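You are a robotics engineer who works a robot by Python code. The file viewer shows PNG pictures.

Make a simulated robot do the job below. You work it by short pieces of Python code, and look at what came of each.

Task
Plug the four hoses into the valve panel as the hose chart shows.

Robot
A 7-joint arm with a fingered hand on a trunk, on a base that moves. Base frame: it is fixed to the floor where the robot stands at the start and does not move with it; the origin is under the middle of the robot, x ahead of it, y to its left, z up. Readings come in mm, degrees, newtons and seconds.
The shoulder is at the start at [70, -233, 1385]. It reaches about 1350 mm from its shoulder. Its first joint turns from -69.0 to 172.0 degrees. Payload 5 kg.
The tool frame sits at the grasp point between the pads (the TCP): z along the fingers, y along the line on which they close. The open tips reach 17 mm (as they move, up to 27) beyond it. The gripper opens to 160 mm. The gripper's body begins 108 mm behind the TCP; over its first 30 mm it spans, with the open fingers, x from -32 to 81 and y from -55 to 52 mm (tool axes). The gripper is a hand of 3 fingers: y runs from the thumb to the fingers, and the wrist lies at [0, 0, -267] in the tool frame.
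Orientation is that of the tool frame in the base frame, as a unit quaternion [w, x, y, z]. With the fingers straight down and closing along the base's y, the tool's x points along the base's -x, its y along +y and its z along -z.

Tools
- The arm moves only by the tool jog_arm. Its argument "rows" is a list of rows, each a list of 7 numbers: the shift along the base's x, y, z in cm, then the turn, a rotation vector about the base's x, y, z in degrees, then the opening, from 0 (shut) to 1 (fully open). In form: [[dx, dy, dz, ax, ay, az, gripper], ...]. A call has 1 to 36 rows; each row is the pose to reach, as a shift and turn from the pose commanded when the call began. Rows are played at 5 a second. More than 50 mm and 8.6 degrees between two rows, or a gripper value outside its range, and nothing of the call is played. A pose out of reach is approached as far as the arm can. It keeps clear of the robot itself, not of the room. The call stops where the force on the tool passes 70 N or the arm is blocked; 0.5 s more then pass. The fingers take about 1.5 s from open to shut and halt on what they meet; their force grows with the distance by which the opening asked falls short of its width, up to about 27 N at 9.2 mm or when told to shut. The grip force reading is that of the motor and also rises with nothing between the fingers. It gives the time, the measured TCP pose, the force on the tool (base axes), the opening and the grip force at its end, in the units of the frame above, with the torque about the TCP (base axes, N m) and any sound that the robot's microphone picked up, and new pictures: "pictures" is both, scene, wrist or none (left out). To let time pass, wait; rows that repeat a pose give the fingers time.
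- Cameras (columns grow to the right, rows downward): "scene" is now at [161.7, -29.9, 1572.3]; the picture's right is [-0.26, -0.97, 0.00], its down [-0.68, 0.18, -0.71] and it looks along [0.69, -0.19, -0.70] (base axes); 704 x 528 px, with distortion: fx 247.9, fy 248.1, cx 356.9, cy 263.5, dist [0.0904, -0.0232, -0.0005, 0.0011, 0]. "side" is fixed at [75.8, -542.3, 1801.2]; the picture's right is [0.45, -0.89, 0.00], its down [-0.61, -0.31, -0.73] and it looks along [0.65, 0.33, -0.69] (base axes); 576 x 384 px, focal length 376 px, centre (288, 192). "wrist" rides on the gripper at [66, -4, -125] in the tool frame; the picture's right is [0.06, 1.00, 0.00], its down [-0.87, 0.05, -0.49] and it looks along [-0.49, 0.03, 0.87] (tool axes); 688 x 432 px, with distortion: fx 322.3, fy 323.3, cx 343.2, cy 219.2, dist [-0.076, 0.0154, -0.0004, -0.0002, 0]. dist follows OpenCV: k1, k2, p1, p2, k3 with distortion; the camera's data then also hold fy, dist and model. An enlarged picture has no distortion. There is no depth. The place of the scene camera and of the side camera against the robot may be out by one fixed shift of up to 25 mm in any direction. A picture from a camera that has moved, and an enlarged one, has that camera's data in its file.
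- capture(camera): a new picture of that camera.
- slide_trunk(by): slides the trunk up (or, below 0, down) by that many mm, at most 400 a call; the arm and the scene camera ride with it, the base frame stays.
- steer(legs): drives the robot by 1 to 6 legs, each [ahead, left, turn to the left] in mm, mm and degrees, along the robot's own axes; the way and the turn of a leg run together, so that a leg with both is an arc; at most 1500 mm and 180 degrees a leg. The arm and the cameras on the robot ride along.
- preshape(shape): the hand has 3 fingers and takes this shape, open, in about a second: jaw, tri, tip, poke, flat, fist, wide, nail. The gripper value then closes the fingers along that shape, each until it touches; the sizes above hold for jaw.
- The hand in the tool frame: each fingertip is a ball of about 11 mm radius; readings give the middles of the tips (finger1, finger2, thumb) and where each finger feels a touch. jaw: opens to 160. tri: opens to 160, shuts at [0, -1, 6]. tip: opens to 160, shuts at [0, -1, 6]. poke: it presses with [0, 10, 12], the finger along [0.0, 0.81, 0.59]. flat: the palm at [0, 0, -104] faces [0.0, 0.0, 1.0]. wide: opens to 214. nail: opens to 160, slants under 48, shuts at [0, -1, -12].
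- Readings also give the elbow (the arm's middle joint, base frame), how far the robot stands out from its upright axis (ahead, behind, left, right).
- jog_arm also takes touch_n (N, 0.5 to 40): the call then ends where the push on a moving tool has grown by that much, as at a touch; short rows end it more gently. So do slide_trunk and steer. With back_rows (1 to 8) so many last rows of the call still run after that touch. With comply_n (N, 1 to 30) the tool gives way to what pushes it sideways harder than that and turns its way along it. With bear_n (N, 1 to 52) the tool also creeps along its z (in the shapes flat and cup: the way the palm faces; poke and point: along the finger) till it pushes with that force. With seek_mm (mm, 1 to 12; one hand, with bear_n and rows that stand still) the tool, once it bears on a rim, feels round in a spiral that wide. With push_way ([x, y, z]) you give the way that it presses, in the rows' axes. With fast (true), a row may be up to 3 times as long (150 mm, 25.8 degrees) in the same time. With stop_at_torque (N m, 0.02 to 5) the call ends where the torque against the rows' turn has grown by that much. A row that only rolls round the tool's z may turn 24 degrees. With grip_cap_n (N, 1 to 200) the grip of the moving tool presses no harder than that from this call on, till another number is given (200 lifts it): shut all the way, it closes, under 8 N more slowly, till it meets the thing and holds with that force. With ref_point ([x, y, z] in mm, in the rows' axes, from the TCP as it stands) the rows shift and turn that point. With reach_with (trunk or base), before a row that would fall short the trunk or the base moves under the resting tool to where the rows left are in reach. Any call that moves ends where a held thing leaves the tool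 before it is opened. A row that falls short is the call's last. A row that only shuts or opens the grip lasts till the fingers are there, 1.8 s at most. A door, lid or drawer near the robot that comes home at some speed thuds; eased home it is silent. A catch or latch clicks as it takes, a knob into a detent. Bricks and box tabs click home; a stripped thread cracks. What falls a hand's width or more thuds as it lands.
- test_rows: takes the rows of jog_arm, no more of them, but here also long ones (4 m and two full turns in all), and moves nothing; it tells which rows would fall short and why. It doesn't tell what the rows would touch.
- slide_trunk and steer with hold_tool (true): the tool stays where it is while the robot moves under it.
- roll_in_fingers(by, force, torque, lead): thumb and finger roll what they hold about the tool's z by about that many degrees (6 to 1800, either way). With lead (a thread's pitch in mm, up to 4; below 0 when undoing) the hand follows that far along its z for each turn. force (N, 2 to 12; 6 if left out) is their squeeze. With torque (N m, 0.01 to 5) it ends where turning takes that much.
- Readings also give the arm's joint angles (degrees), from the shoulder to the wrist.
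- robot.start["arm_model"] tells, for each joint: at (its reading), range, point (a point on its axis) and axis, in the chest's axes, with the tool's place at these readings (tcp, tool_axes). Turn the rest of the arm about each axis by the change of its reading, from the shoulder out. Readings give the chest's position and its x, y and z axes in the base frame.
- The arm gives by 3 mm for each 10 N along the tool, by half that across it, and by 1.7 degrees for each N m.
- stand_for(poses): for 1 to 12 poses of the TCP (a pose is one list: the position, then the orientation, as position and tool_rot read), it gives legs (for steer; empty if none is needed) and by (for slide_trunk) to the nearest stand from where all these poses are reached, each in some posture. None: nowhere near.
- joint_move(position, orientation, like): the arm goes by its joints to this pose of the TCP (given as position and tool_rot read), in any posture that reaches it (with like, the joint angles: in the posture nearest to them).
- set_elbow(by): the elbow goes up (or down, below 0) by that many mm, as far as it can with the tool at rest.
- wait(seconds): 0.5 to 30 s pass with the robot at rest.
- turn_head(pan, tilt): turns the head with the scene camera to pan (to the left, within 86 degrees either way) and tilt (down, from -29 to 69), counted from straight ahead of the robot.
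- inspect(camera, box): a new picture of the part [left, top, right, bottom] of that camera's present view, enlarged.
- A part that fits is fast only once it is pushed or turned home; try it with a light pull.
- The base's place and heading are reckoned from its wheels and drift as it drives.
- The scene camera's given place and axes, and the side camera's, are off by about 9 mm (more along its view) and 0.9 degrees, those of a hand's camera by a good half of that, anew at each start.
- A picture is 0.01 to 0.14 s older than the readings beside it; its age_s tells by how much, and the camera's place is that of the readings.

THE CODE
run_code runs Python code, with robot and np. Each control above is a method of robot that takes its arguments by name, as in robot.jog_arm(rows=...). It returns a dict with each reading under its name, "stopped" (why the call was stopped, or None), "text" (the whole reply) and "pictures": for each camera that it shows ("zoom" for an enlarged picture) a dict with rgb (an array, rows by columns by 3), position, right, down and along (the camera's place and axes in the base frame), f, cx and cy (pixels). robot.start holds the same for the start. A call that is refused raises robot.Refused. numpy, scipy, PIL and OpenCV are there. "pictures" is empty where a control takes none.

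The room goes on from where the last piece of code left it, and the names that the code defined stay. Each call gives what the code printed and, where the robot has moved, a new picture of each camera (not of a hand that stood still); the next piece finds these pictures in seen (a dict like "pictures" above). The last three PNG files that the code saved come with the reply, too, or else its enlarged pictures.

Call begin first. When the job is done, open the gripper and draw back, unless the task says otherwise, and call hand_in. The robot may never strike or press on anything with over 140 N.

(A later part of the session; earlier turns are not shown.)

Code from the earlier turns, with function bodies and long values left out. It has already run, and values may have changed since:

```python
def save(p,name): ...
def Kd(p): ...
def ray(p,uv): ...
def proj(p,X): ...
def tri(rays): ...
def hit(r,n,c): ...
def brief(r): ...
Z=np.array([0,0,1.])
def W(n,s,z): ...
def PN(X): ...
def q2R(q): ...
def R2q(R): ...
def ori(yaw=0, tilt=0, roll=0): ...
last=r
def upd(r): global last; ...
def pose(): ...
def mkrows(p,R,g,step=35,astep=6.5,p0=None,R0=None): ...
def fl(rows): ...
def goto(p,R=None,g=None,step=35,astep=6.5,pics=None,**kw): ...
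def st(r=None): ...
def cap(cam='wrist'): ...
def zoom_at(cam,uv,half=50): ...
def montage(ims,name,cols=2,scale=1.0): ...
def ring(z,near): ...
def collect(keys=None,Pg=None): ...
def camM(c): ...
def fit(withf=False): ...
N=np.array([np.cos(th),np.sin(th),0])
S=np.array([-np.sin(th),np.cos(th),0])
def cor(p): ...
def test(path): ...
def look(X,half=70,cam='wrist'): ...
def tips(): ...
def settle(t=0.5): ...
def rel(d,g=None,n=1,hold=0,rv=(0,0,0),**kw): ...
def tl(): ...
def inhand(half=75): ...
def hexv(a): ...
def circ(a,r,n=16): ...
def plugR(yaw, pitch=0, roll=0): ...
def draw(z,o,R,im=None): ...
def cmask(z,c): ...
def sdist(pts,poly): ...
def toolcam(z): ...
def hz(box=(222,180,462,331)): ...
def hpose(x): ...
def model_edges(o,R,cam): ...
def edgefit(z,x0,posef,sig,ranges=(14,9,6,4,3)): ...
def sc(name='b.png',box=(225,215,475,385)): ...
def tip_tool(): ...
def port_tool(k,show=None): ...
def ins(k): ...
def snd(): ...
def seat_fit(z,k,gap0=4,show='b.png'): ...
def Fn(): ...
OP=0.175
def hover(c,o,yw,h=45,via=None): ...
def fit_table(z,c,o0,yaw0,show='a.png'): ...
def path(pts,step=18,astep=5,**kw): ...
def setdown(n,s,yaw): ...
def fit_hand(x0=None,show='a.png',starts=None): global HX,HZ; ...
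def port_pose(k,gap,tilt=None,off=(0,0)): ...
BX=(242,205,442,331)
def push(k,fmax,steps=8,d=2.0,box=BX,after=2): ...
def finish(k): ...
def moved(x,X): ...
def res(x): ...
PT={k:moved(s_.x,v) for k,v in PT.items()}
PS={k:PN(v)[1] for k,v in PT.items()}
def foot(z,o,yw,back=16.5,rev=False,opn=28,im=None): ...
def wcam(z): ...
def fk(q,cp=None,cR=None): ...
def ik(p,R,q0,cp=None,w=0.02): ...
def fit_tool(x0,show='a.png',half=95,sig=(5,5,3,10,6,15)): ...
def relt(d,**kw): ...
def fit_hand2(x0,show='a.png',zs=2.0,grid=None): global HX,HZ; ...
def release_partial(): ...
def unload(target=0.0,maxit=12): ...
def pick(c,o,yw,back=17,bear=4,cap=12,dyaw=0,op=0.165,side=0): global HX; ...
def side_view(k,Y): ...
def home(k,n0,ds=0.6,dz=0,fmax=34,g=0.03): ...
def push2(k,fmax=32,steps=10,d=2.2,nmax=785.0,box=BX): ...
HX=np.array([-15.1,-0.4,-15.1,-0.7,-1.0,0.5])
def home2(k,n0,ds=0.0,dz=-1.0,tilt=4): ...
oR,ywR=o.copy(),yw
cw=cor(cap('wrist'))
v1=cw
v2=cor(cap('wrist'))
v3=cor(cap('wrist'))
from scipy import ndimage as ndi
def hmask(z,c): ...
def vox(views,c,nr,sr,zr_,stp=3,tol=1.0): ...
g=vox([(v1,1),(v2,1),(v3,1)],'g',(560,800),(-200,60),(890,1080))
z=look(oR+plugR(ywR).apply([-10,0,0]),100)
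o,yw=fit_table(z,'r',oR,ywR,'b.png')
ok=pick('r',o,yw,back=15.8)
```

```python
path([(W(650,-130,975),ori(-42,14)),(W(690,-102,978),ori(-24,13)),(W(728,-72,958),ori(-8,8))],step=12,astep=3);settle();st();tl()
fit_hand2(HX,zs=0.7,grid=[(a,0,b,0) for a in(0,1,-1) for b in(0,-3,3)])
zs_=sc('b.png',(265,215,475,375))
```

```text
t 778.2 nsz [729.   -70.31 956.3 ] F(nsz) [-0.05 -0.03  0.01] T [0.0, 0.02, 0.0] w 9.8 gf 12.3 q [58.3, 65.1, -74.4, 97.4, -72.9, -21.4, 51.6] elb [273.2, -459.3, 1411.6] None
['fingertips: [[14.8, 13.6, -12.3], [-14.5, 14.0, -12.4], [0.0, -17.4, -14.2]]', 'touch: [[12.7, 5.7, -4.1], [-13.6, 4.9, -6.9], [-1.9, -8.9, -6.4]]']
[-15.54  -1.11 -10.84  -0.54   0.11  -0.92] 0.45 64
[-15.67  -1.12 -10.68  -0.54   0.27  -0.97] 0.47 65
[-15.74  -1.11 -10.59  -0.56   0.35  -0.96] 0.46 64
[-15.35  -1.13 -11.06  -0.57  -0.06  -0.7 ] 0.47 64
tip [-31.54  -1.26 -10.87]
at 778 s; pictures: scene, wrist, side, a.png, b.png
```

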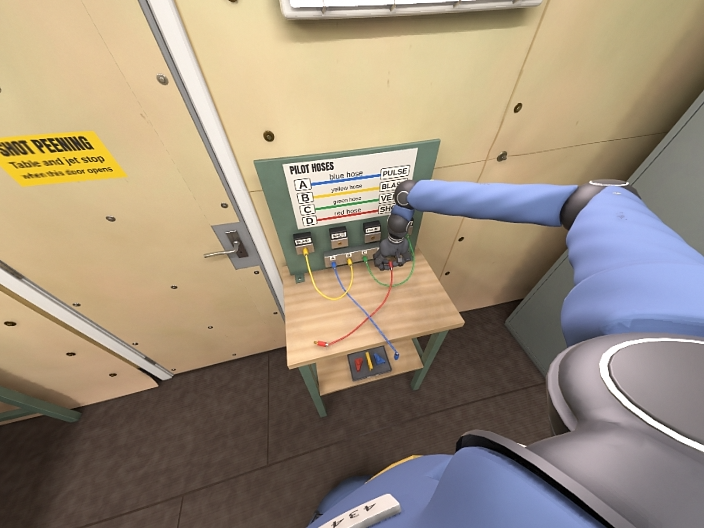

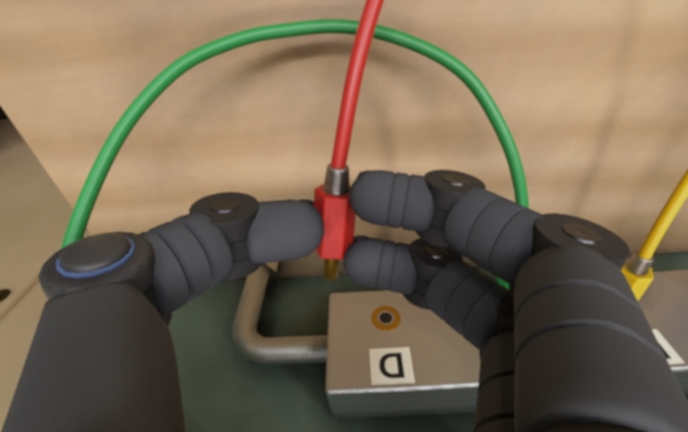

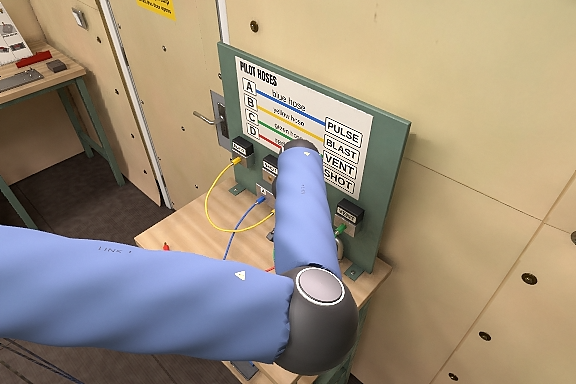

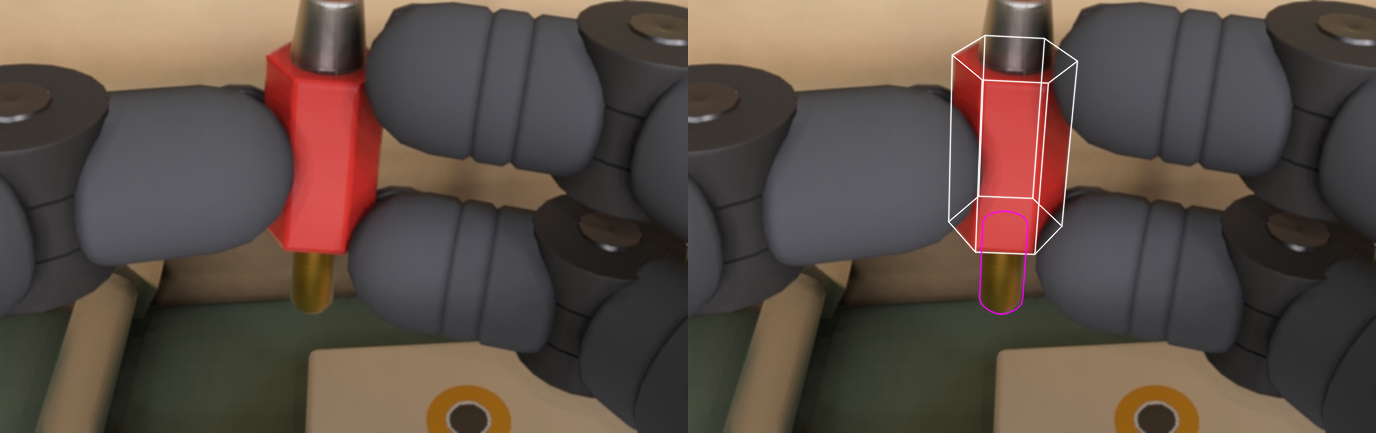

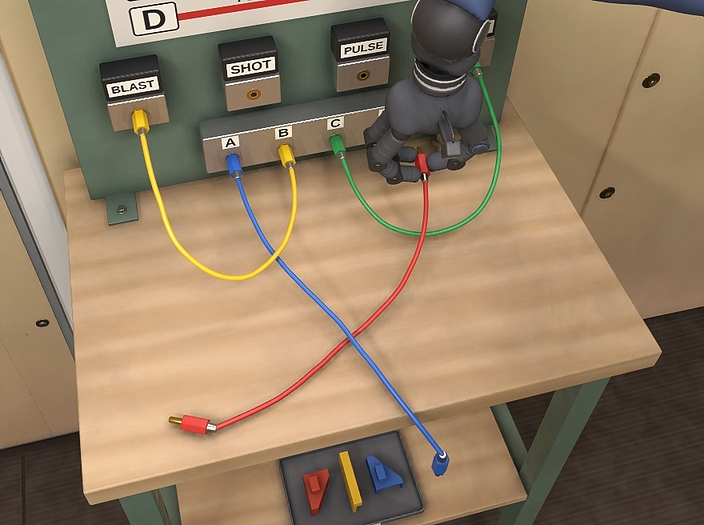

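```python
k='D'
pp,RR=port_pose(k,16,4)
path([(pp-N*10+Z*3,RR),(pp,RR)],step=10,astep=3);settle();st();tl()
fit_hand2(HX,zs=0.7,grid=[(a,0,b,0) for a in(0,1,-1) for b in(0,-3,3)])
Y=port_tool(k,'b.png');ins(k)
```

```text
t 780.2 nsz [765.22 -47.36 944.5 ] F(nsz) [ 0.04 -0.02 -0.36] T [-0.02, 0.0, -0.03] w 8.5 gf 12.2 q [61.2, 59.4, -75.9, 87.7, -75.3, -16.6, 39.8] elb [323.2, -430.6, 1398.2] None
['fingertips: [[14.6, 14.2, -12.0], [-14.5, 13.6, -11.7], [0.8, -17.2, -13.3]]', 'touch: [[12.9, 5.9, -3.7], [-12.9, 4.2, -6.5], [-1.5, -9.0, -6.2]]']
[-15.53  -0.9  -10.68  -0.83   1.04  -0.98] 0.41 61
[-15.53  -0.89 -10.68  -0.86   0.93  -0.88] 0.44 61
[-15.57  -0.88 -10.61  -0.82   1.05  -0.99] 0.46 62
[-15.55  -0.89 -10.64  -0.82   1.04  -0.93] 0.48 61
tip [-31.52  -1.13 -10.97]
seen-pred nsz [0.   0.26 2.16] ring dia 17.61  port-tip nsz [16.1  -0.02  0.97]
tip rel port [-16.1    0.28   1.19]
at 780 s; pictures: scene, wrist, side, a.png, b.png
```

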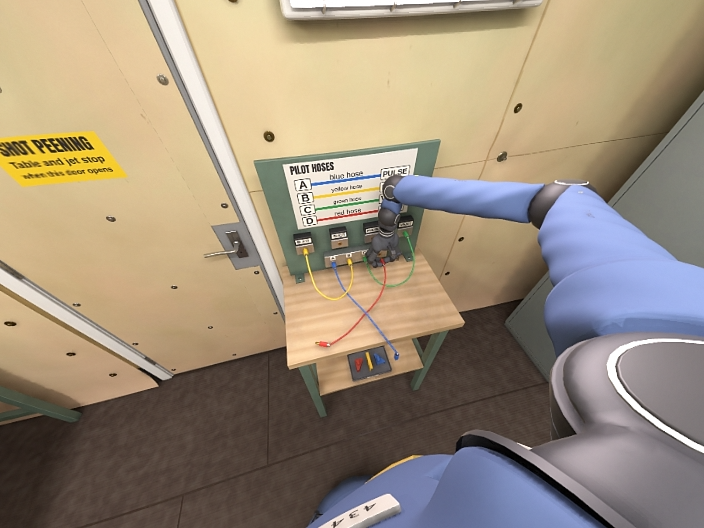

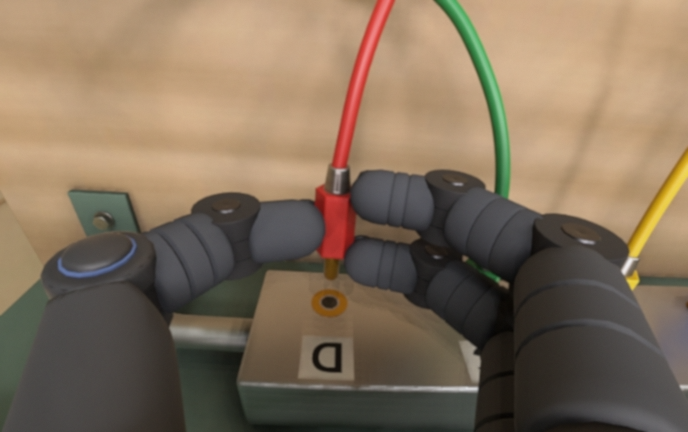

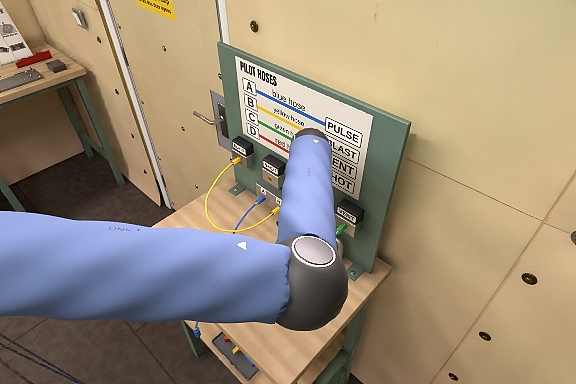

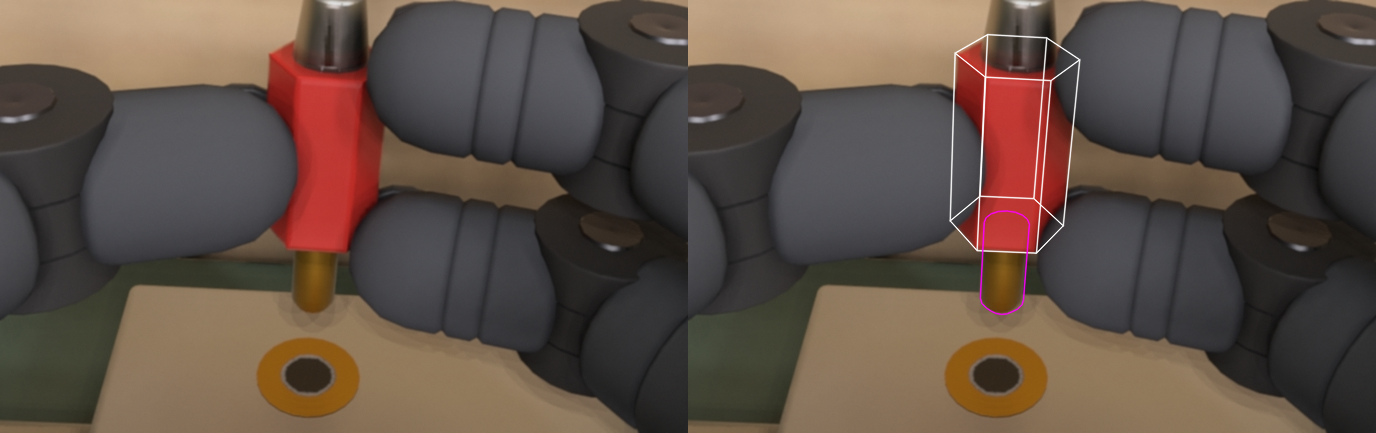

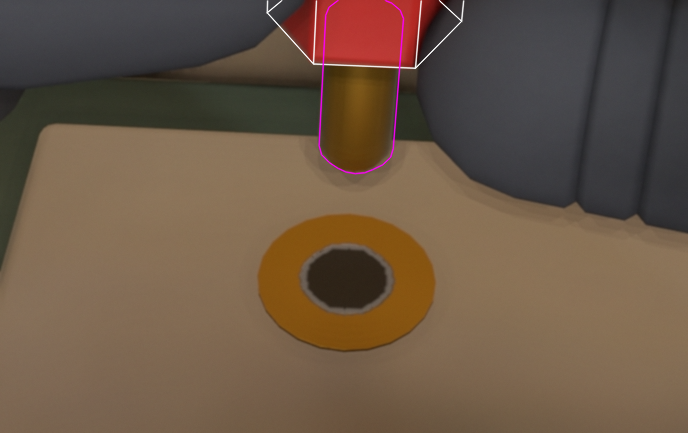

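```python
ims=[]
rel((11,0,1.4),n=4,hold=2,touch_n=2);st();ins(k);ims.append(hz(BX)['rgb'])
rel((7.5,0,0),n=6,hold=2,touch_n=2);st();ins(k);tl();ims.append(hz(BX)['rgb'])
montage(ims,'a.png',cols=2)
```

```text
t 781.6 nsz [777.08 -47.65 945.4 ] F(nsz) [ 0.01  0.04 -0.2 ] T [-0.01, 0.01, -0.01] w 8.5 gf 12.4 q [61.7, 58.7, -75.8, 85.9, -75.6, -16.3, 38.8] elb [328.2, -429.7, 1397.8] None
tip rel port [-4.21 -0.01  2.03]
t 783.4 nsz [784.27 -46.6  946.5 ] F(nsz) [-0.36  0.6  -0.31] T [0.01, -0.02, 0.03] w 8.5 gf 12.0 q [61.9, 58.1, -75.8, 84.7, -75.6, -16.2, 38.2] elb [335.0, -425.5, 1398.9] None
tip rel port [2.97 1.07 3.14]
['fingertips: [[14.6, 14.2, -12.0], [-14.5, 13.6, -11.7], [0.8, -17.2, -13.3]]', 'touch: [[12.6, 5.6, -3.5], [-13.0, 5.0, -5.5], [-1.3, -7.4, -5.6]]']
at 783 s; pictures: scene, wrist, side, a.png
```

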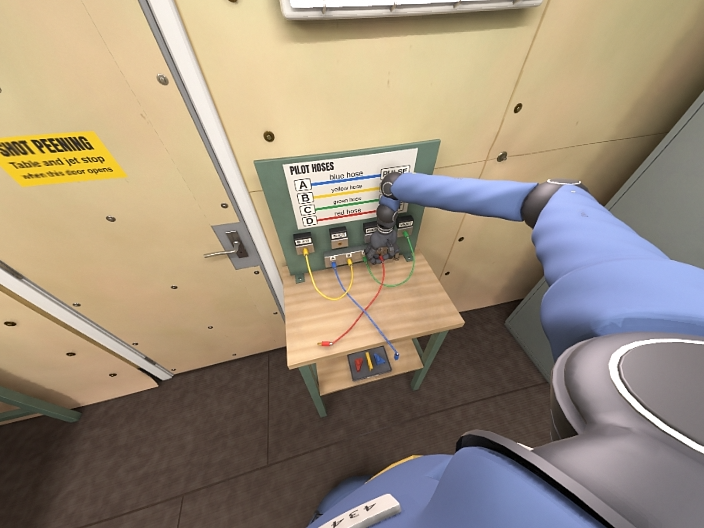

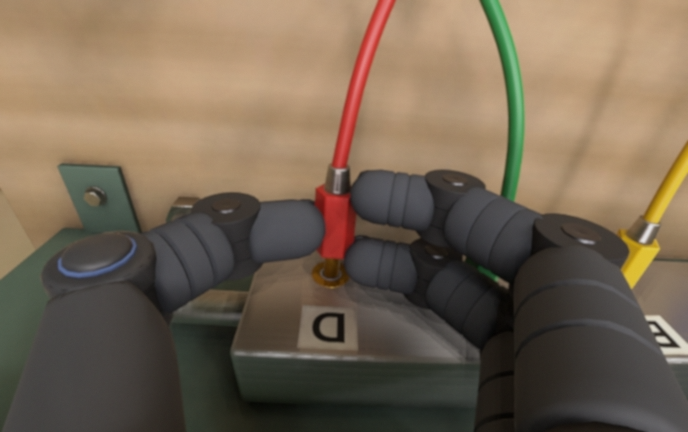

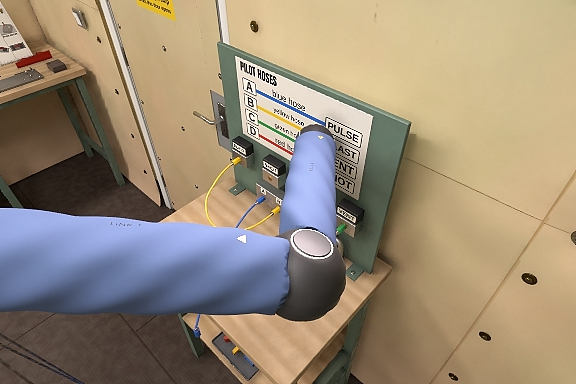

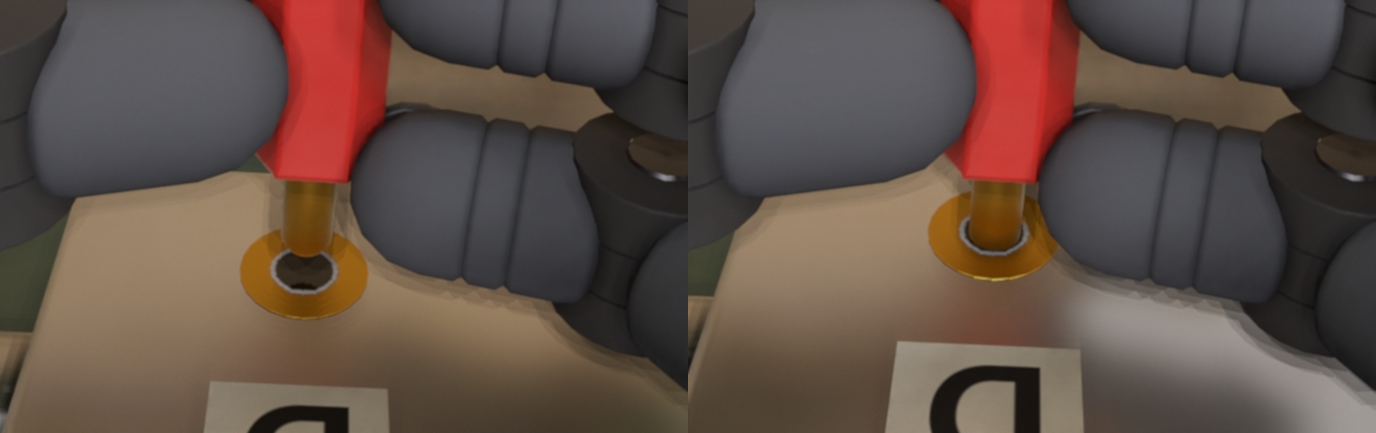

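```python
push2(k,fmax=7,steps=5,d=1.5,nmax=789.5);ins(k);st();tl()
```

```text
n 785.0 s -48.3 z 944.6 F [-0.66  0.06 -0.29] T [-0.05, 0.0, -0.03] w 8.2 ['touch: [[12.6, 6.2, -4.3], [-13.8, 6.2, -5.7], [-2.0, -9.0, -5.9]]']
n 785.4 s -47.3 z 945.1 F [-2.68 -0.02 -0.51] T [0.03, 0.0, -0.03] w 8.2 ['touch: [[12.8, 6.1, -4.3], [-12.6, 5.5, -5.7], [-2.9, -9.0, -5.3]]']
n 785.5 s -47.2 z 945.0 F [-2.79  0.02 -0.68] T [0.0, -0.01, -0.02] w 8.2 ['touch: [[13.1, 6.3, -3.4], [-12.5, 4.6, -6.1], [-3.1, -9.0, -6.0]]']
n 785.7 s -46.9 z 944.9 F [-3.28 -1.39  0.12] T [-0.01, -0.03, -0.07] w 8.2 ['touch: [[13.4, 5.5, -3.9], [-13.1, 5.1, -5.6], [-3.2, -9.5, -6.1]]']
n 786.4 s -47.0 z 944.4 F [-3.86 -2.47  0.36] T [-0.04, -0.05, -0.09] w 8.2 ['touch: [[12.6, 6.0, -3.6], [-12.9, 5.1, -6.2], [-2.6, -9.2, -6.4]]']
tip rel port [5.05 0.72 1.11]
t 787.9 nsz [786.38 -47.03 944.4 ] F(nsz) [-3.86 -2.47  0.36] T [-0.04, -0.05, -0.09] w 8.2 gf 12.0 q [62.0, 57.3, -75.9, 82.7, -75.5, -15.8, 36.9] elb [343.0, -422.6, 1394.4] None
['fingertips: [[14.6, 14.2, -12.0], [-14.5, 13.6, -11.7], [0.8, -17.2, -13.3]]', 'touch: [[12.6, 6.0, -3.6], [-12.9, 5.1, -6.2], [-2.6, -9.2, -6.4]]']
at 788 s; hardest press of base, trunk or arm so far: 38 N; pictures: scene, wrist, side, a.png
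```

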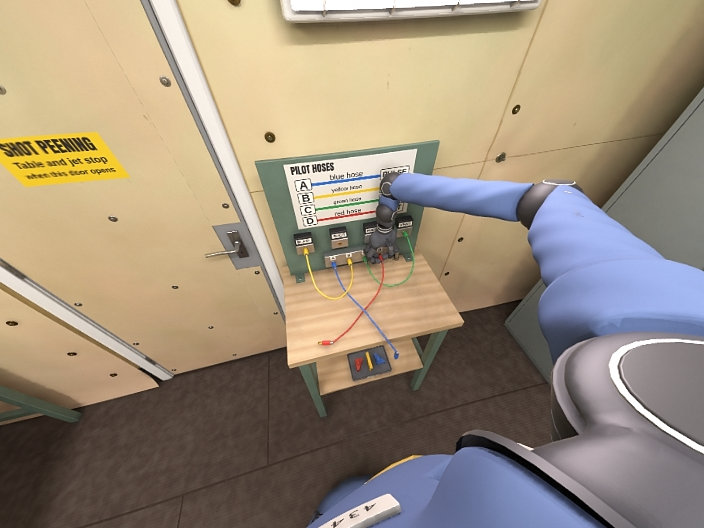

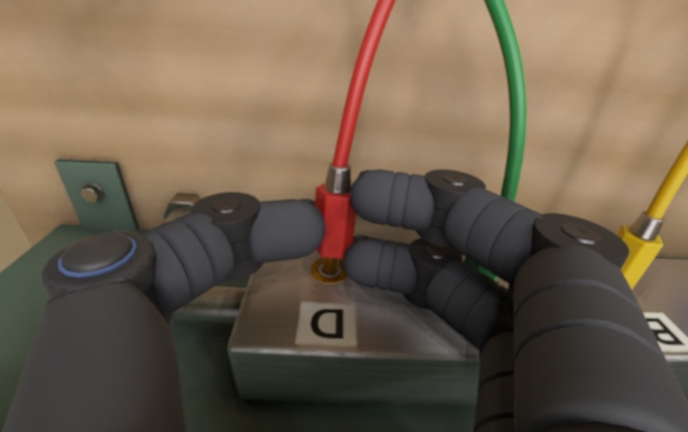

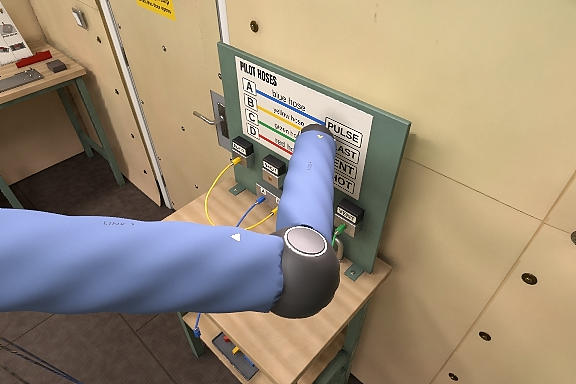

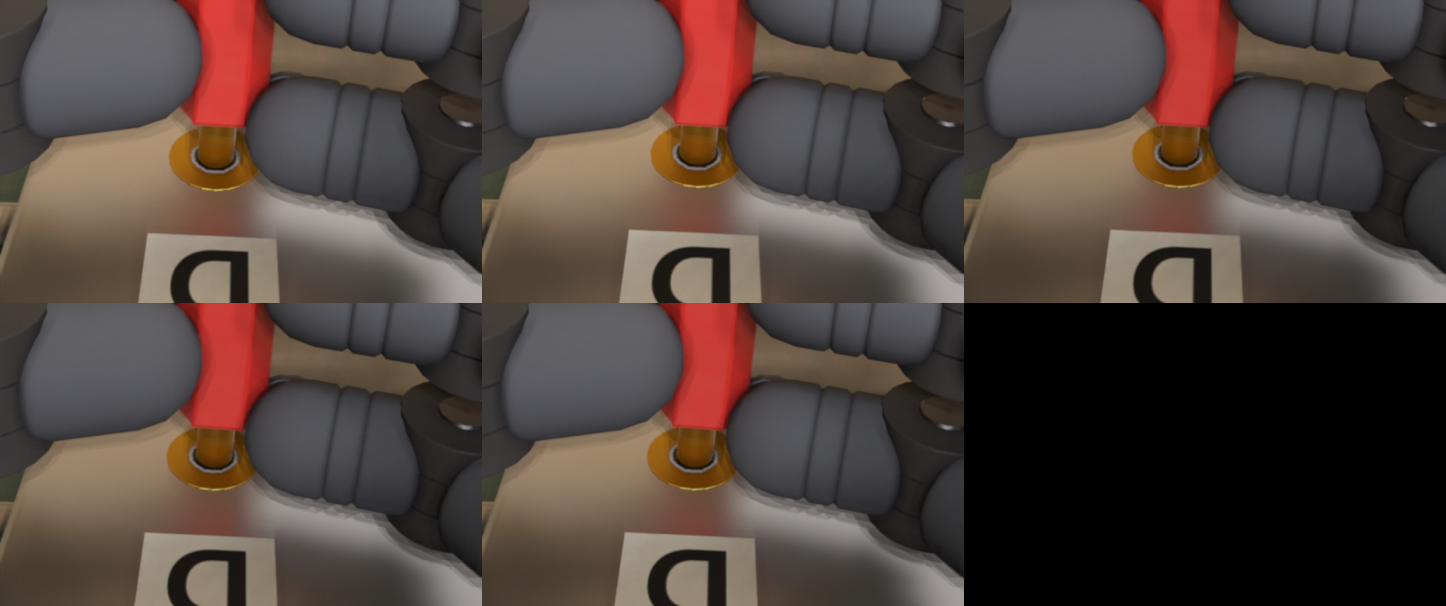

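```python
print(last['text'])
r=rel((-4.5,-0.5,0),n=3,hold=3,rv=-S*2.5,ref_point=[float(v) for v in W(26,0,12)]);settle(0.8);st();tl();ins(k)
print(last['text'])
z1=hz(BX);z2=look(W(800,-48,1210),45,'side');z3=look(W(800,-48,1210),40,'scene')
montage([z1['rgb'],z2['rgb'],z3['rgb']],'a.png',cols=2)
```

```text
time: 787.9
position: [741.8, -265.2, 944.4]
tool_rot: [0.032, 0.134, 0.99, -0.007]
force: [-4.1, -1.4, 0.6]
mean force: [-4.4, -1.29, 0.36]
wrist_torque: [-0.04, -0.05, -0.09]
grip_width: 8.2
grasp_force: 12.0
shape: nail
fingertips: [[14.6, 14.2, -12.0], [-14.5, 13.6, -11.7], [0.8, -17.2, -13.3]]
touch: [[12.6, 6.0, -3.6], [-12.9, 5.1, -6.2], [-2.6, -9.2, -6.4]]
joint angles: [62.0, 57.3, -75.9, 82.7, -75.5, -15.8, 36.9]
elbow: [343.0, -422.6, 1394.4]
joints allow a turn about the tool's z of: [140.0, -210.0]
the forearm leant on something, up to 38 N
trunk travel left (down, up): [-935.0, 5.0]
robot x, y, heading: [-28.0, 266.6, 0.1]
stands out: [822.0, 280.0, 280.0, 777.0]
chest position: [-28.5, 262.8, 1545.5]
chest axes: [[1.0, -0.0009, 0.0004], [0.0009, 1.0, 0.0031], [-0.0004, -0.0031, 1.0]]
head pan, tilt: [-30.0, 46.0]
hardest press of base, trunk or arm so far: 38 N
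t 790.0 nsz [788.8  -47.47 944.2 ] F(nsz) [2.71 0.56 0.03] T [0.01, 0.03, 0.03] w 8.0 gf 12.3 q [61.3, 58.9, -75.6, 86.2, -73.4, -18.0, 38.2] elb [327.8, -427.8, 1398.3] None
['fingertips: [[14.6, 14.2, -12.0], [-14.3, 14.2, -12.0], [0.5, -17.5, -14.1]]', 'touch: [[13.8, 6.8, -5.4], [-13.6, 5.6, -7.3], [-3.1, -7.7, -4.8]]']
tip rel port [6.9  0.16 2.19]
time: 790.0
position: [744.0, -266.3, 944.2]
tool_rot: [0.053, 0.135, 0.989, -0.008]
force: [3.3, -0.4, -0.3]
mean force: [2.76, -0.22, 0.03]
wrist_torque: [0.01, 0.03, 0.03]
grip_width: 8.0
grasp_force: 12.3
shape: nail
fingertips: [[14.6, 14.2, -12.0], [-14.3, 14.2, -12.0], [0.5, -17.5, -14.1]]
touch: [[13.8, 6.8, -5.4], [-13.6, 5.6, -7.3], [-3.1, -7.7, -4.8]]
joint angles: [61.3, 58.9, -75.6, 86.2, -73.4, -18.0, 38.2]
elbow: [327.8, -427.8, 1398.3]
trunk travel left (down, up): [-935.0, 5.0]
robot x, y, heading: [-27.9, 266.6, 0.1]
stands out: [816.0, 280.0, 280.0, 791.0]
chest position: [-22.4, 260.7, 1545.8]
chest axes: [[1.0, -0.0008, -0.0044], [0.0008, 1.0, 0.0056], [0.0043, -0.0056, 1.0]]
head pan, tilt: [-30.0, 46.0]
hardest press of base, trunk or arm so far: 38 N
at 790 s; hardest press of base, trunk or arm so far: 38 N; pictures: scene, wrist, side, a.png
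```

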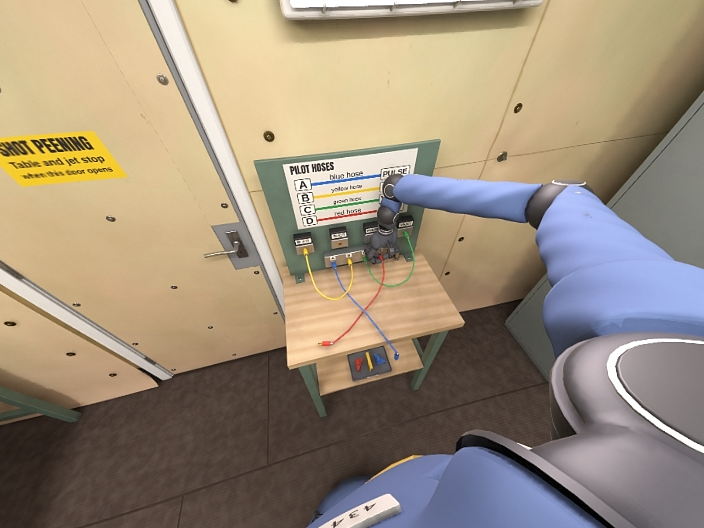

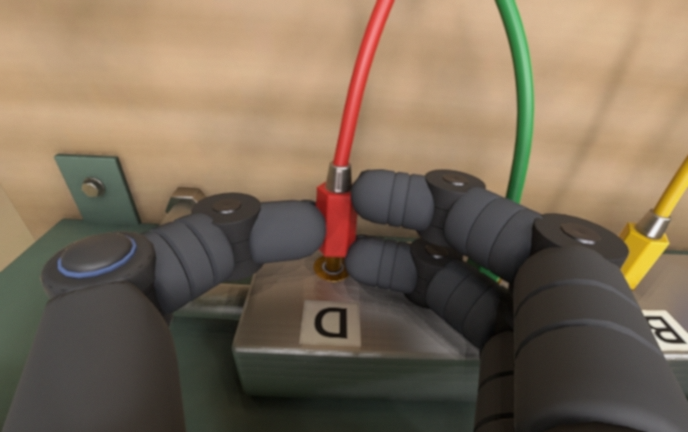

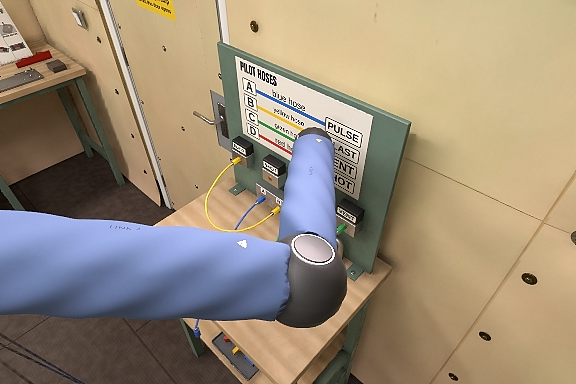

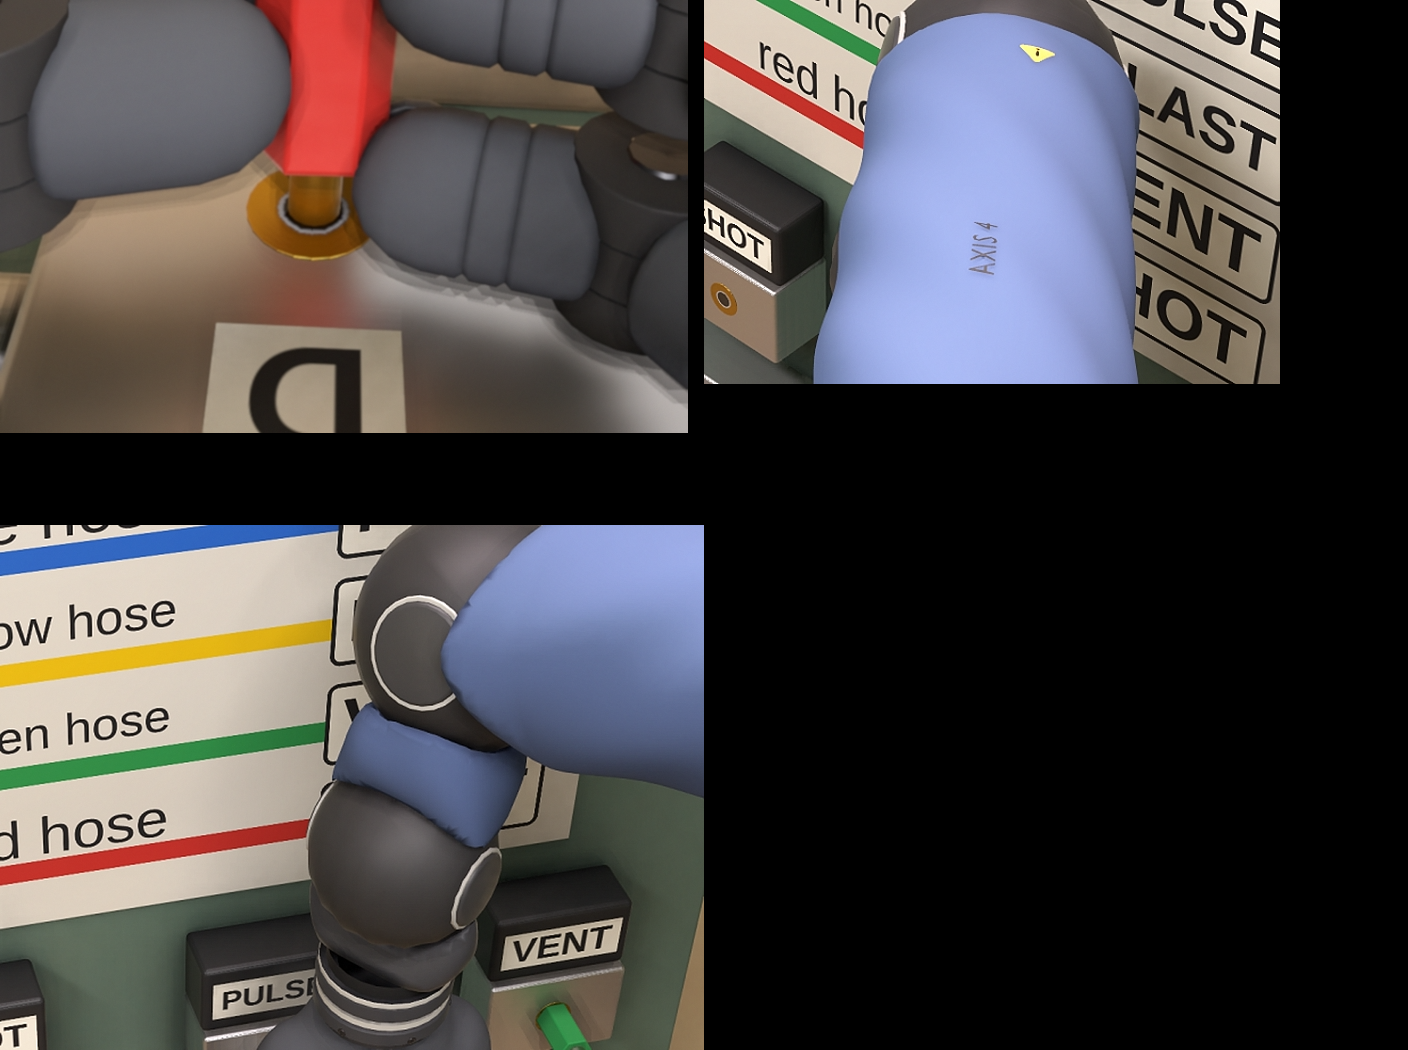

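```python
rel((0.9,0,0),n=1,hold=2);st()
rel((0,0,0),g=0.125,hold=3);snd();settle(1);st();tl()
save(hz(),'a.png')
print(robot.start['arm_model'])
```

```text
t 790.8 nsz [788.85 -47.66 944.3 ] F(nsz) [-0.67  1.37 -0.38] T [-0.02, 0.01, 0.04] w 8.0 gf 11.5 q [61.3, 58.9, -75.6, 86.1, -73.4, -18.0, 38.1] elb [327.8, -427.8, 1398.3] None
t 793.6 nsz [789.03 -47.92 944.3 ] F(nsz) [-0.61  0.5   0.26] T [-0.01, -0.01, 0.03] w 21.1 gf 0.1 q [61.3, 58.9, -75.6, 86.1, -73.4, -18.0, 38.1] elb [327.8, -427.8, 1398.3] None
['fingertips: [[15.7, 20.5, -11.2], [-15.0, 19.3, -11.9], [-0.3, -23.2, -14.0]]', 'touch: [-, [-25.3, 45.2, -18.9], -]']
{'at': [135.97, -0.16, -102.66, 83.73, -83.66, 46.83, 81.27], 'range': [[-66.0, 170.0], [-23.0, 147.0], [-147.0, 147.0], [2.0, 144.0], [-84.0, 84.0], [-115.0, 115.0], [-172.0, 172.0]], 'point': [[64.2, -143.9, 1.0], [64.2, -231.8, 1.0], [180.8, -231.2, 122.7], [458.7, -193.1, 400.6], [582.0, 214.5, 396.6], [650.4, 204.0, 332.6], [650.8, 204.0, 277.6]], 'axis': [[0.0, -1.0, 0.001], [0.7219, -0.0007, -0.692], [0.692, 0.0035, 0.7219], [-0.7048, 0.2199, 0.6745], [0.6708, -0.1031, 0.7345], [0.1517, 0.9884, 0.0002], [0.0075, -0.001, -1.0]], 'slides': [False, False, False, False, False, False, False], 'tcp': [652.4, 203.8, 65.9], 'tool_axes': [[-1.0, -0.0001, -0.0075], [-0.0001, 1.0, -0.001], [0.0075, -0.001, -1.0]]}
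at 794 s; hardest press of base, trunk or arm so far: 38 N; pictures: scene, wrist, side, a.png
```

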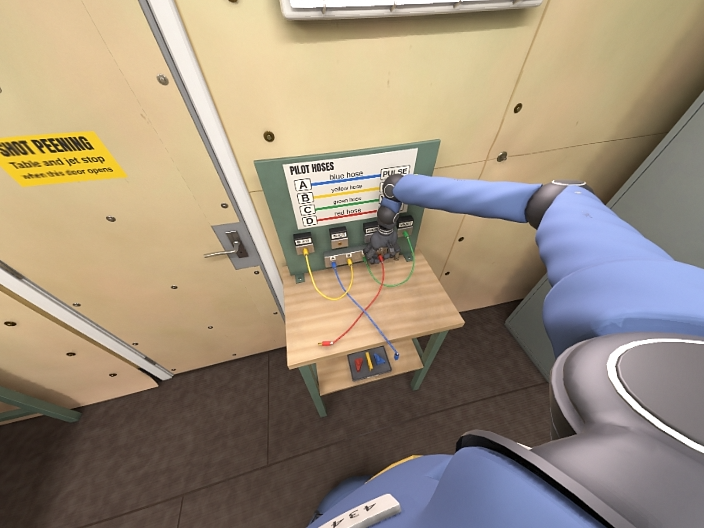

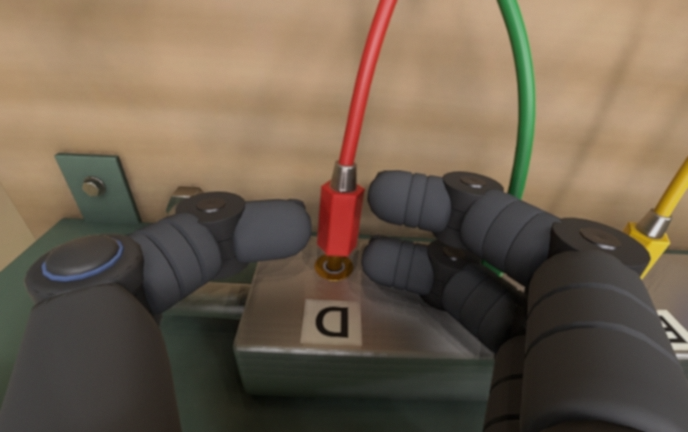

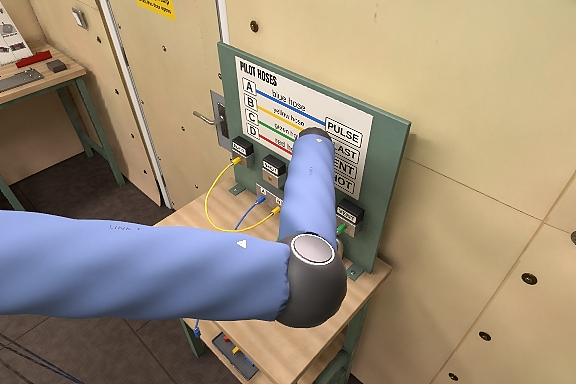

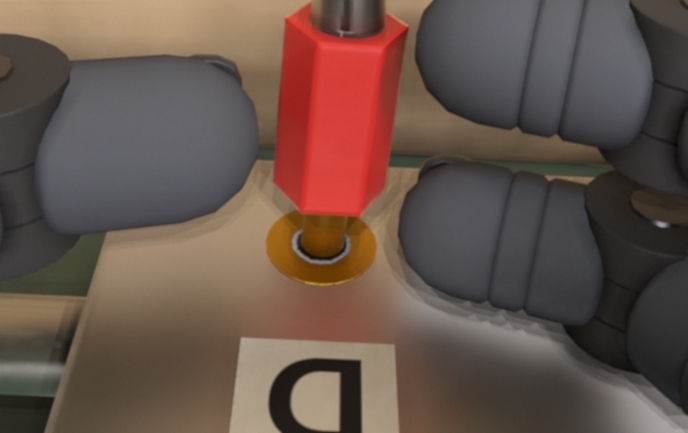

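```python
def upd(r):
    global last
    last=r
    for l in r['text'].split('\n'):
        if 'leant' in l or 'bump' in l or 'struck' in l: print('!!!',l)
    return r
def arm5(q=None,cp=None):
    p,R,pts=fk(q or last['joint angles'],cp)
    return PN(p),PN(pts[4]),PN(pts[5])
rel((0,0,0),g=0.155,hold=2)
rel((-8,0.5,0),n=3);settle();st();tl()
for nm,q in (('touch D',[62.0,57.3,-75.9,82.7,-75.5,-15.8,36.9]),('first touch D',[61.9,58.1,-75.8,84.7,-75.6,-16.2,38.2]),('free D',[61.3,58.9,-75.6,86.2,-73.4,-18.0,38.2]),('BLAST',[92.2,33.1,-111.3,85.7,-68.9,-0.3,68.2]),('B t3',[89.3,44.9,-120.2,86.8,-57.5,-1.7,57.2]),('now',None)):
    print(nm,*arm5(q))
```

```text
t 796.2 nsz [780.69 -47.54 945.  ] F(nsz) [ 0.03 -0.13  0.14] T [0.0, -0.01, 0.01] w 25.2 gf 0.0 q [60.9, 59.4, -75.5, 87.4, -73.4, -18.3, 38.9] elb [321.6, -430.9, 1398.4] None
['fingertips: [[15.5, 24.2, -12.1], [-15.4, 23.5, -11.4], [0.6, -24.6, -12.9]]']
touch D [787.3  -46.74 944.48] [ 780.9   -66.55 1302.2 ] [ 770.8   -46.36 1210.68]
first touch D [779.56 -45.5  949.42] [ 771.77  -65.36 1306.98] [ 761.42  -45.04 1215.52]
free D [784.33 -45.48 949.66] [ 762.77  -67.75 1305.85] [ 754.56  -45.17 1214.7 ]
BLAST [ 787.64  266.81 1048.34] [ 764.59  266.12 1408.58] [ 770.23  266.41 1314.48]
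B t3 [783.76  91.94 944.55] [ 765.31   88.33 1305.01] [ 768.33   90.34 1210.82]
now [776.82 -45.69 949.07] [ 755.82  -67.69 1305.2 ] [ 747.04  -45.07 1214.11]
at 796 s; hardest press of base, trunk or arm so far: 38 N; pictures: scene, wrist, side
```

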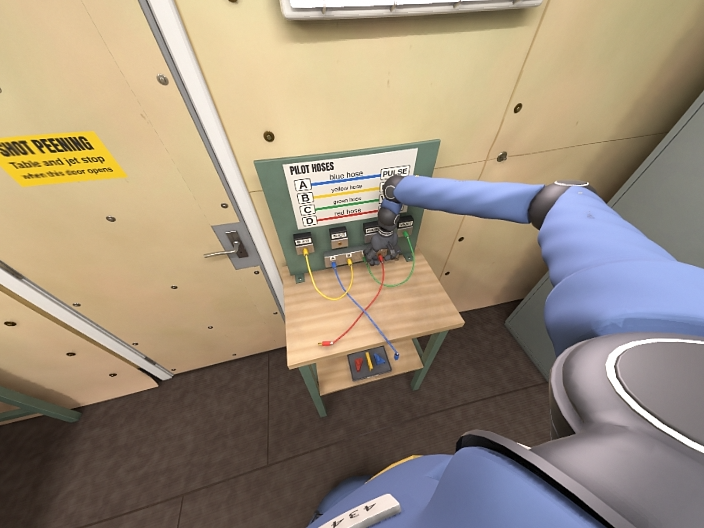

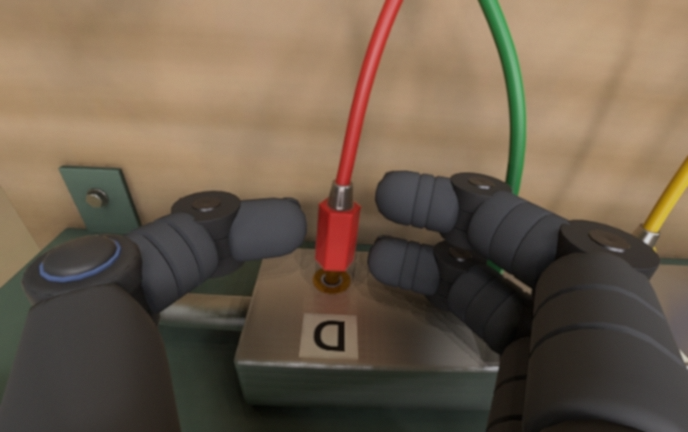

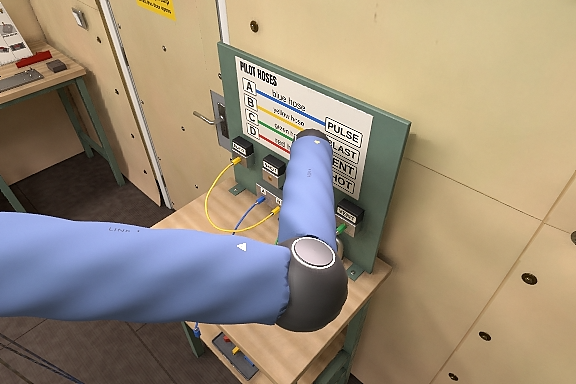

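```python
def home3(k,n0,ds=0.0,dz=-1.0,tilt=4):
    goto(W(n0,PS[k]+ds,PT[k][2]-15.7+dz),ori(0,tilt),step=5,astep=2);settle();st();z0=hz()
    rel((0,0,0),g=0,hold=3,grip_cap_n=12);settle();st();tl();z1=hz()
    montage([z0['rgb'],z1['rgb']],'b.png')
    a=arm5();print('J5 n',a[1][0]-a[0][0]+PN(pose()[0])[0],'z',a[1][2])
home3('D',770.5,ds=1.2,dz=-1.0,tilt=6)
```

```text
t 797.8 nsz [770.34 -46.7  938.7 ] F(nsz) [-0.13 -0.35  0.14] T [0.02, 0.03, 0.03] w 25.2 gf 0.0 q [59.9, 60.2, -75.3, 88.8, -72.5, -18.4, 39.9] elb [315.9, -433.4, 1398.9] None
t 800.0 nsz [769.92 -47.03 938.9 ] F(nsz) [-0.95 -0.97  0.38] T [0.02, 0.02, -0.1] w 6.6 gf 4.5 q [59.9, 60.2, -75.3, 88.8, -72.5, -18.4, 40.0] elb [315.9, -433.4, 1398.9] None
['fingertips: [[15.2, 7.8, -11.1], [-15.4, 15.1, -11.6], [-0.1, -18.8, -12.6]]', 'touch: [-, [-15.0, 6.2, -8.0], [-3.6, -10.9, -8.7]]']
J5 n 748.6518491086443 z 1298.4693401448556
at 800 s; hardest press of base, trunk or arm so far: 38 N; pictures: scene, wrist, side, b.png
```

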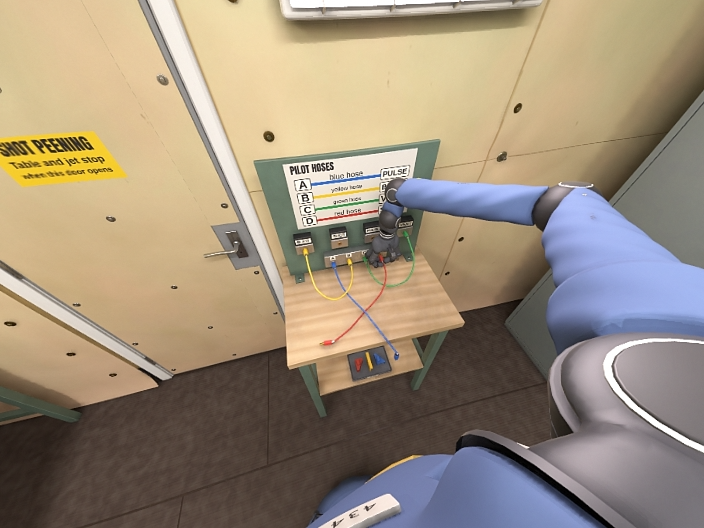

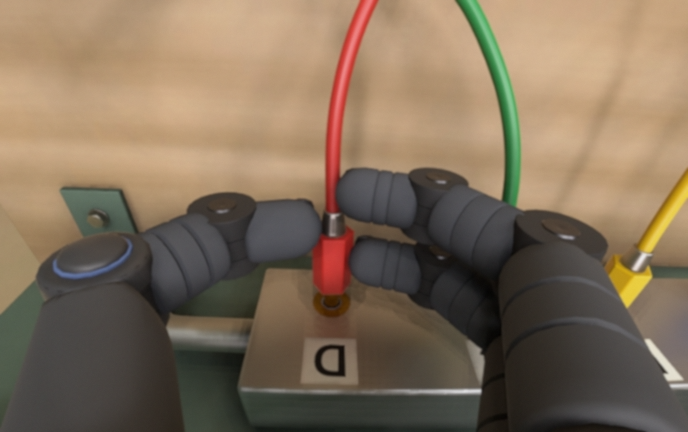

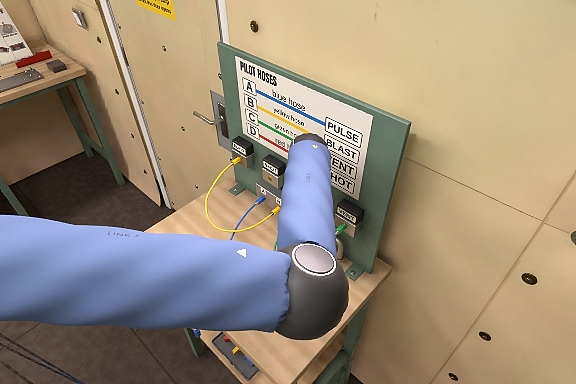

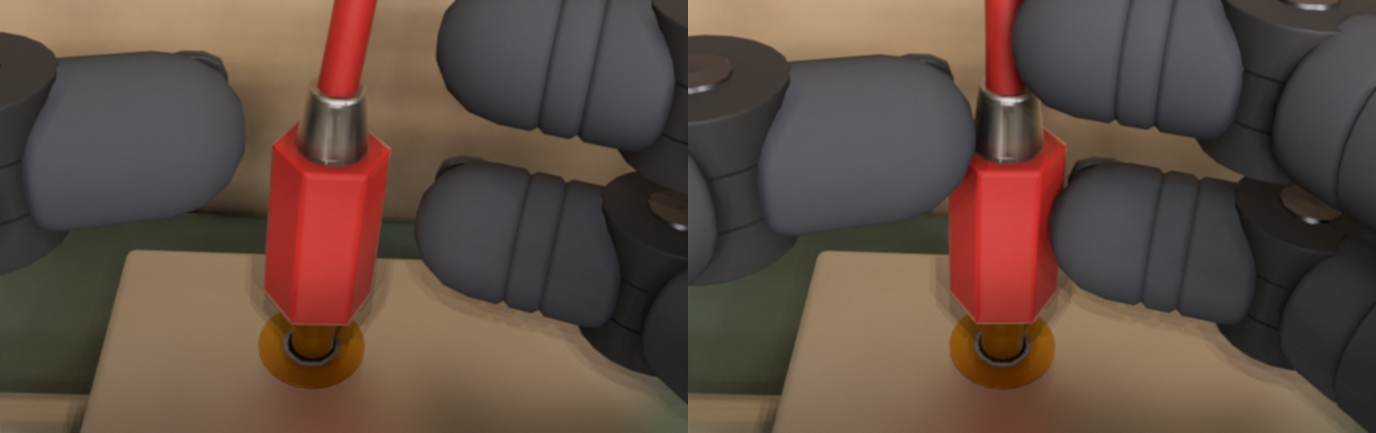

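```python
def push2(k,fmax=32,steps=12,d=2.2,nmax=785.0,box=BX):
    ims=[];snapped=False
    for i in range(steps):
        f=Fn();lat=np.clip(f[1:]*0.2,-0.6,0.6)
        r=rel((d,lat[0],lat[1]),n=2,hold=2);f=Fn()
        nn=PN(pose()[0])
        print('n %.1f s %.1f z %.1f'%tuple(nn),'F',f,'T',last['wrist_torque'],'w',last['grip_width'],[l for l in last['text'].split('\n') if l.startswith(('touch','heard'))])
        ims.append(hz(box)['rgb'])
        if 'snap' in last['text']: snapped=True
        if r['stopped'] or 'leant' in r['text'] or -f[0]>fmax or np.linalg.norm(f[1:])>8 or (snapped and -f[0]>15) or nn[0]>nmax: break
    montage(ims,'a.png',cols=3,scale=0.7);return snapped
print(push2('D'))
```

```text
n 770.0 s -48.1 z 937.1 F [-5.18 -0.96  0.11] T [0.02, -0.06, -0.07] w 6.5 ['touch: [-, [-16.4, 6.7, -7.8], [-4.2, -11.0, -8.1]]']
n 774.2 s -47.9 z 938.0 F [-5.54 -0.6   1.28] T [0.01, -0.07, -0.04] w 6.0 ['touch: [[8.7, 0.8, -7.1], [-15.2, 5.7, -7.9], [-0.7, -9.6, -8.6]]']
n 774.2 s -48.4 z 937.1 F [-6.97 -0.06  0.57] T [0.0, -0.02, -0.03] w 5.2 ['touch: [[10.2, 0.3, -5.1], [-16.2, 5.7, -8.2], [0.2, -10.1, -7.5]]']
n 776.6 s -47.2 z 938.1 F [-8.88 -0.85  1.04] T [-0.01, -0.1, -0.03] w 4.5 ['touch: [[10.4, 0.4, -2.9], [-15.7, 6.3, -7.4], [-0.8, -8.4, -5.5]]']
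n 777.1 s -47.4 z 937.7 F [-13.6    0.46   1.48] T [-0.05, -0.09, 0.0] w 4.5 ['touch: [[10.5, 1.1, -2.7], [-16.3, 5.8, -8.5], [0.0, -9.4, -5.4]]']
n 778.2 s -48.6 z 937.5 F [-16.24   0.82  -0.01] T [-0.06, -0.13, -0.03] w 4.5 ['touch: [[11.4, 1.8, -2.7], [-15.2, 5.9, -8.9], [0.7, -8.8, -6.8]]']
n 780.3 s -48.1 z 938.9 F [-18.11   1.86   0.79] T [-0.04, -0.15, -0.02] w 4.5 ['touch: [[10.7, 1.1, -3.4], [-15.8, 5.2, -8.6], [1.4, -8.9, -6.1]]']
n 781.6 s -48.8 z 938.2 F [-19.82  -0.39   1.73] T [-0.07, -0.18, -0.03] w 4.5 ['touch: [[10.6, 0.9, -4.3], [-16.4, 6.3, -9.3], [1.7, -9.6, -5.6]]']
n 781.2 s -48.5 z 939.4 F [-21.8   -0.26   1.6 ] T [-0.08, -0.19, -0.01] w 4.6 ['touch: [[9.5, 2.3, -5.3], [-15.8, 6.0, -9.5], [2.1, -10.6, -5.4]]']
n 784.8 s -47.8 z 938.7 F [-25.95  -0.49   2.55] T [-0.08, -0.26, 0.01] w 4.8 ['touch: [[9.5, 3.0, -5.6], [-16.1, 6.1, -9.0], [0.8, -9.5, -6.1]]']
n 785.4 s -47.8 z 938.8 F [-32.4    0.55   2.47] T [-0.08, -0.2, -0.03] w 4.9 ['touch: [[10.3, 3.2, -6.1], [-16.0, 6.8, -8.9], [0.9, -8.7, -6.9]]']
False
at 811 s; hardest press of base, trunk or arm so far: 38 N; pictures: scene, wrist, side, a.png
```

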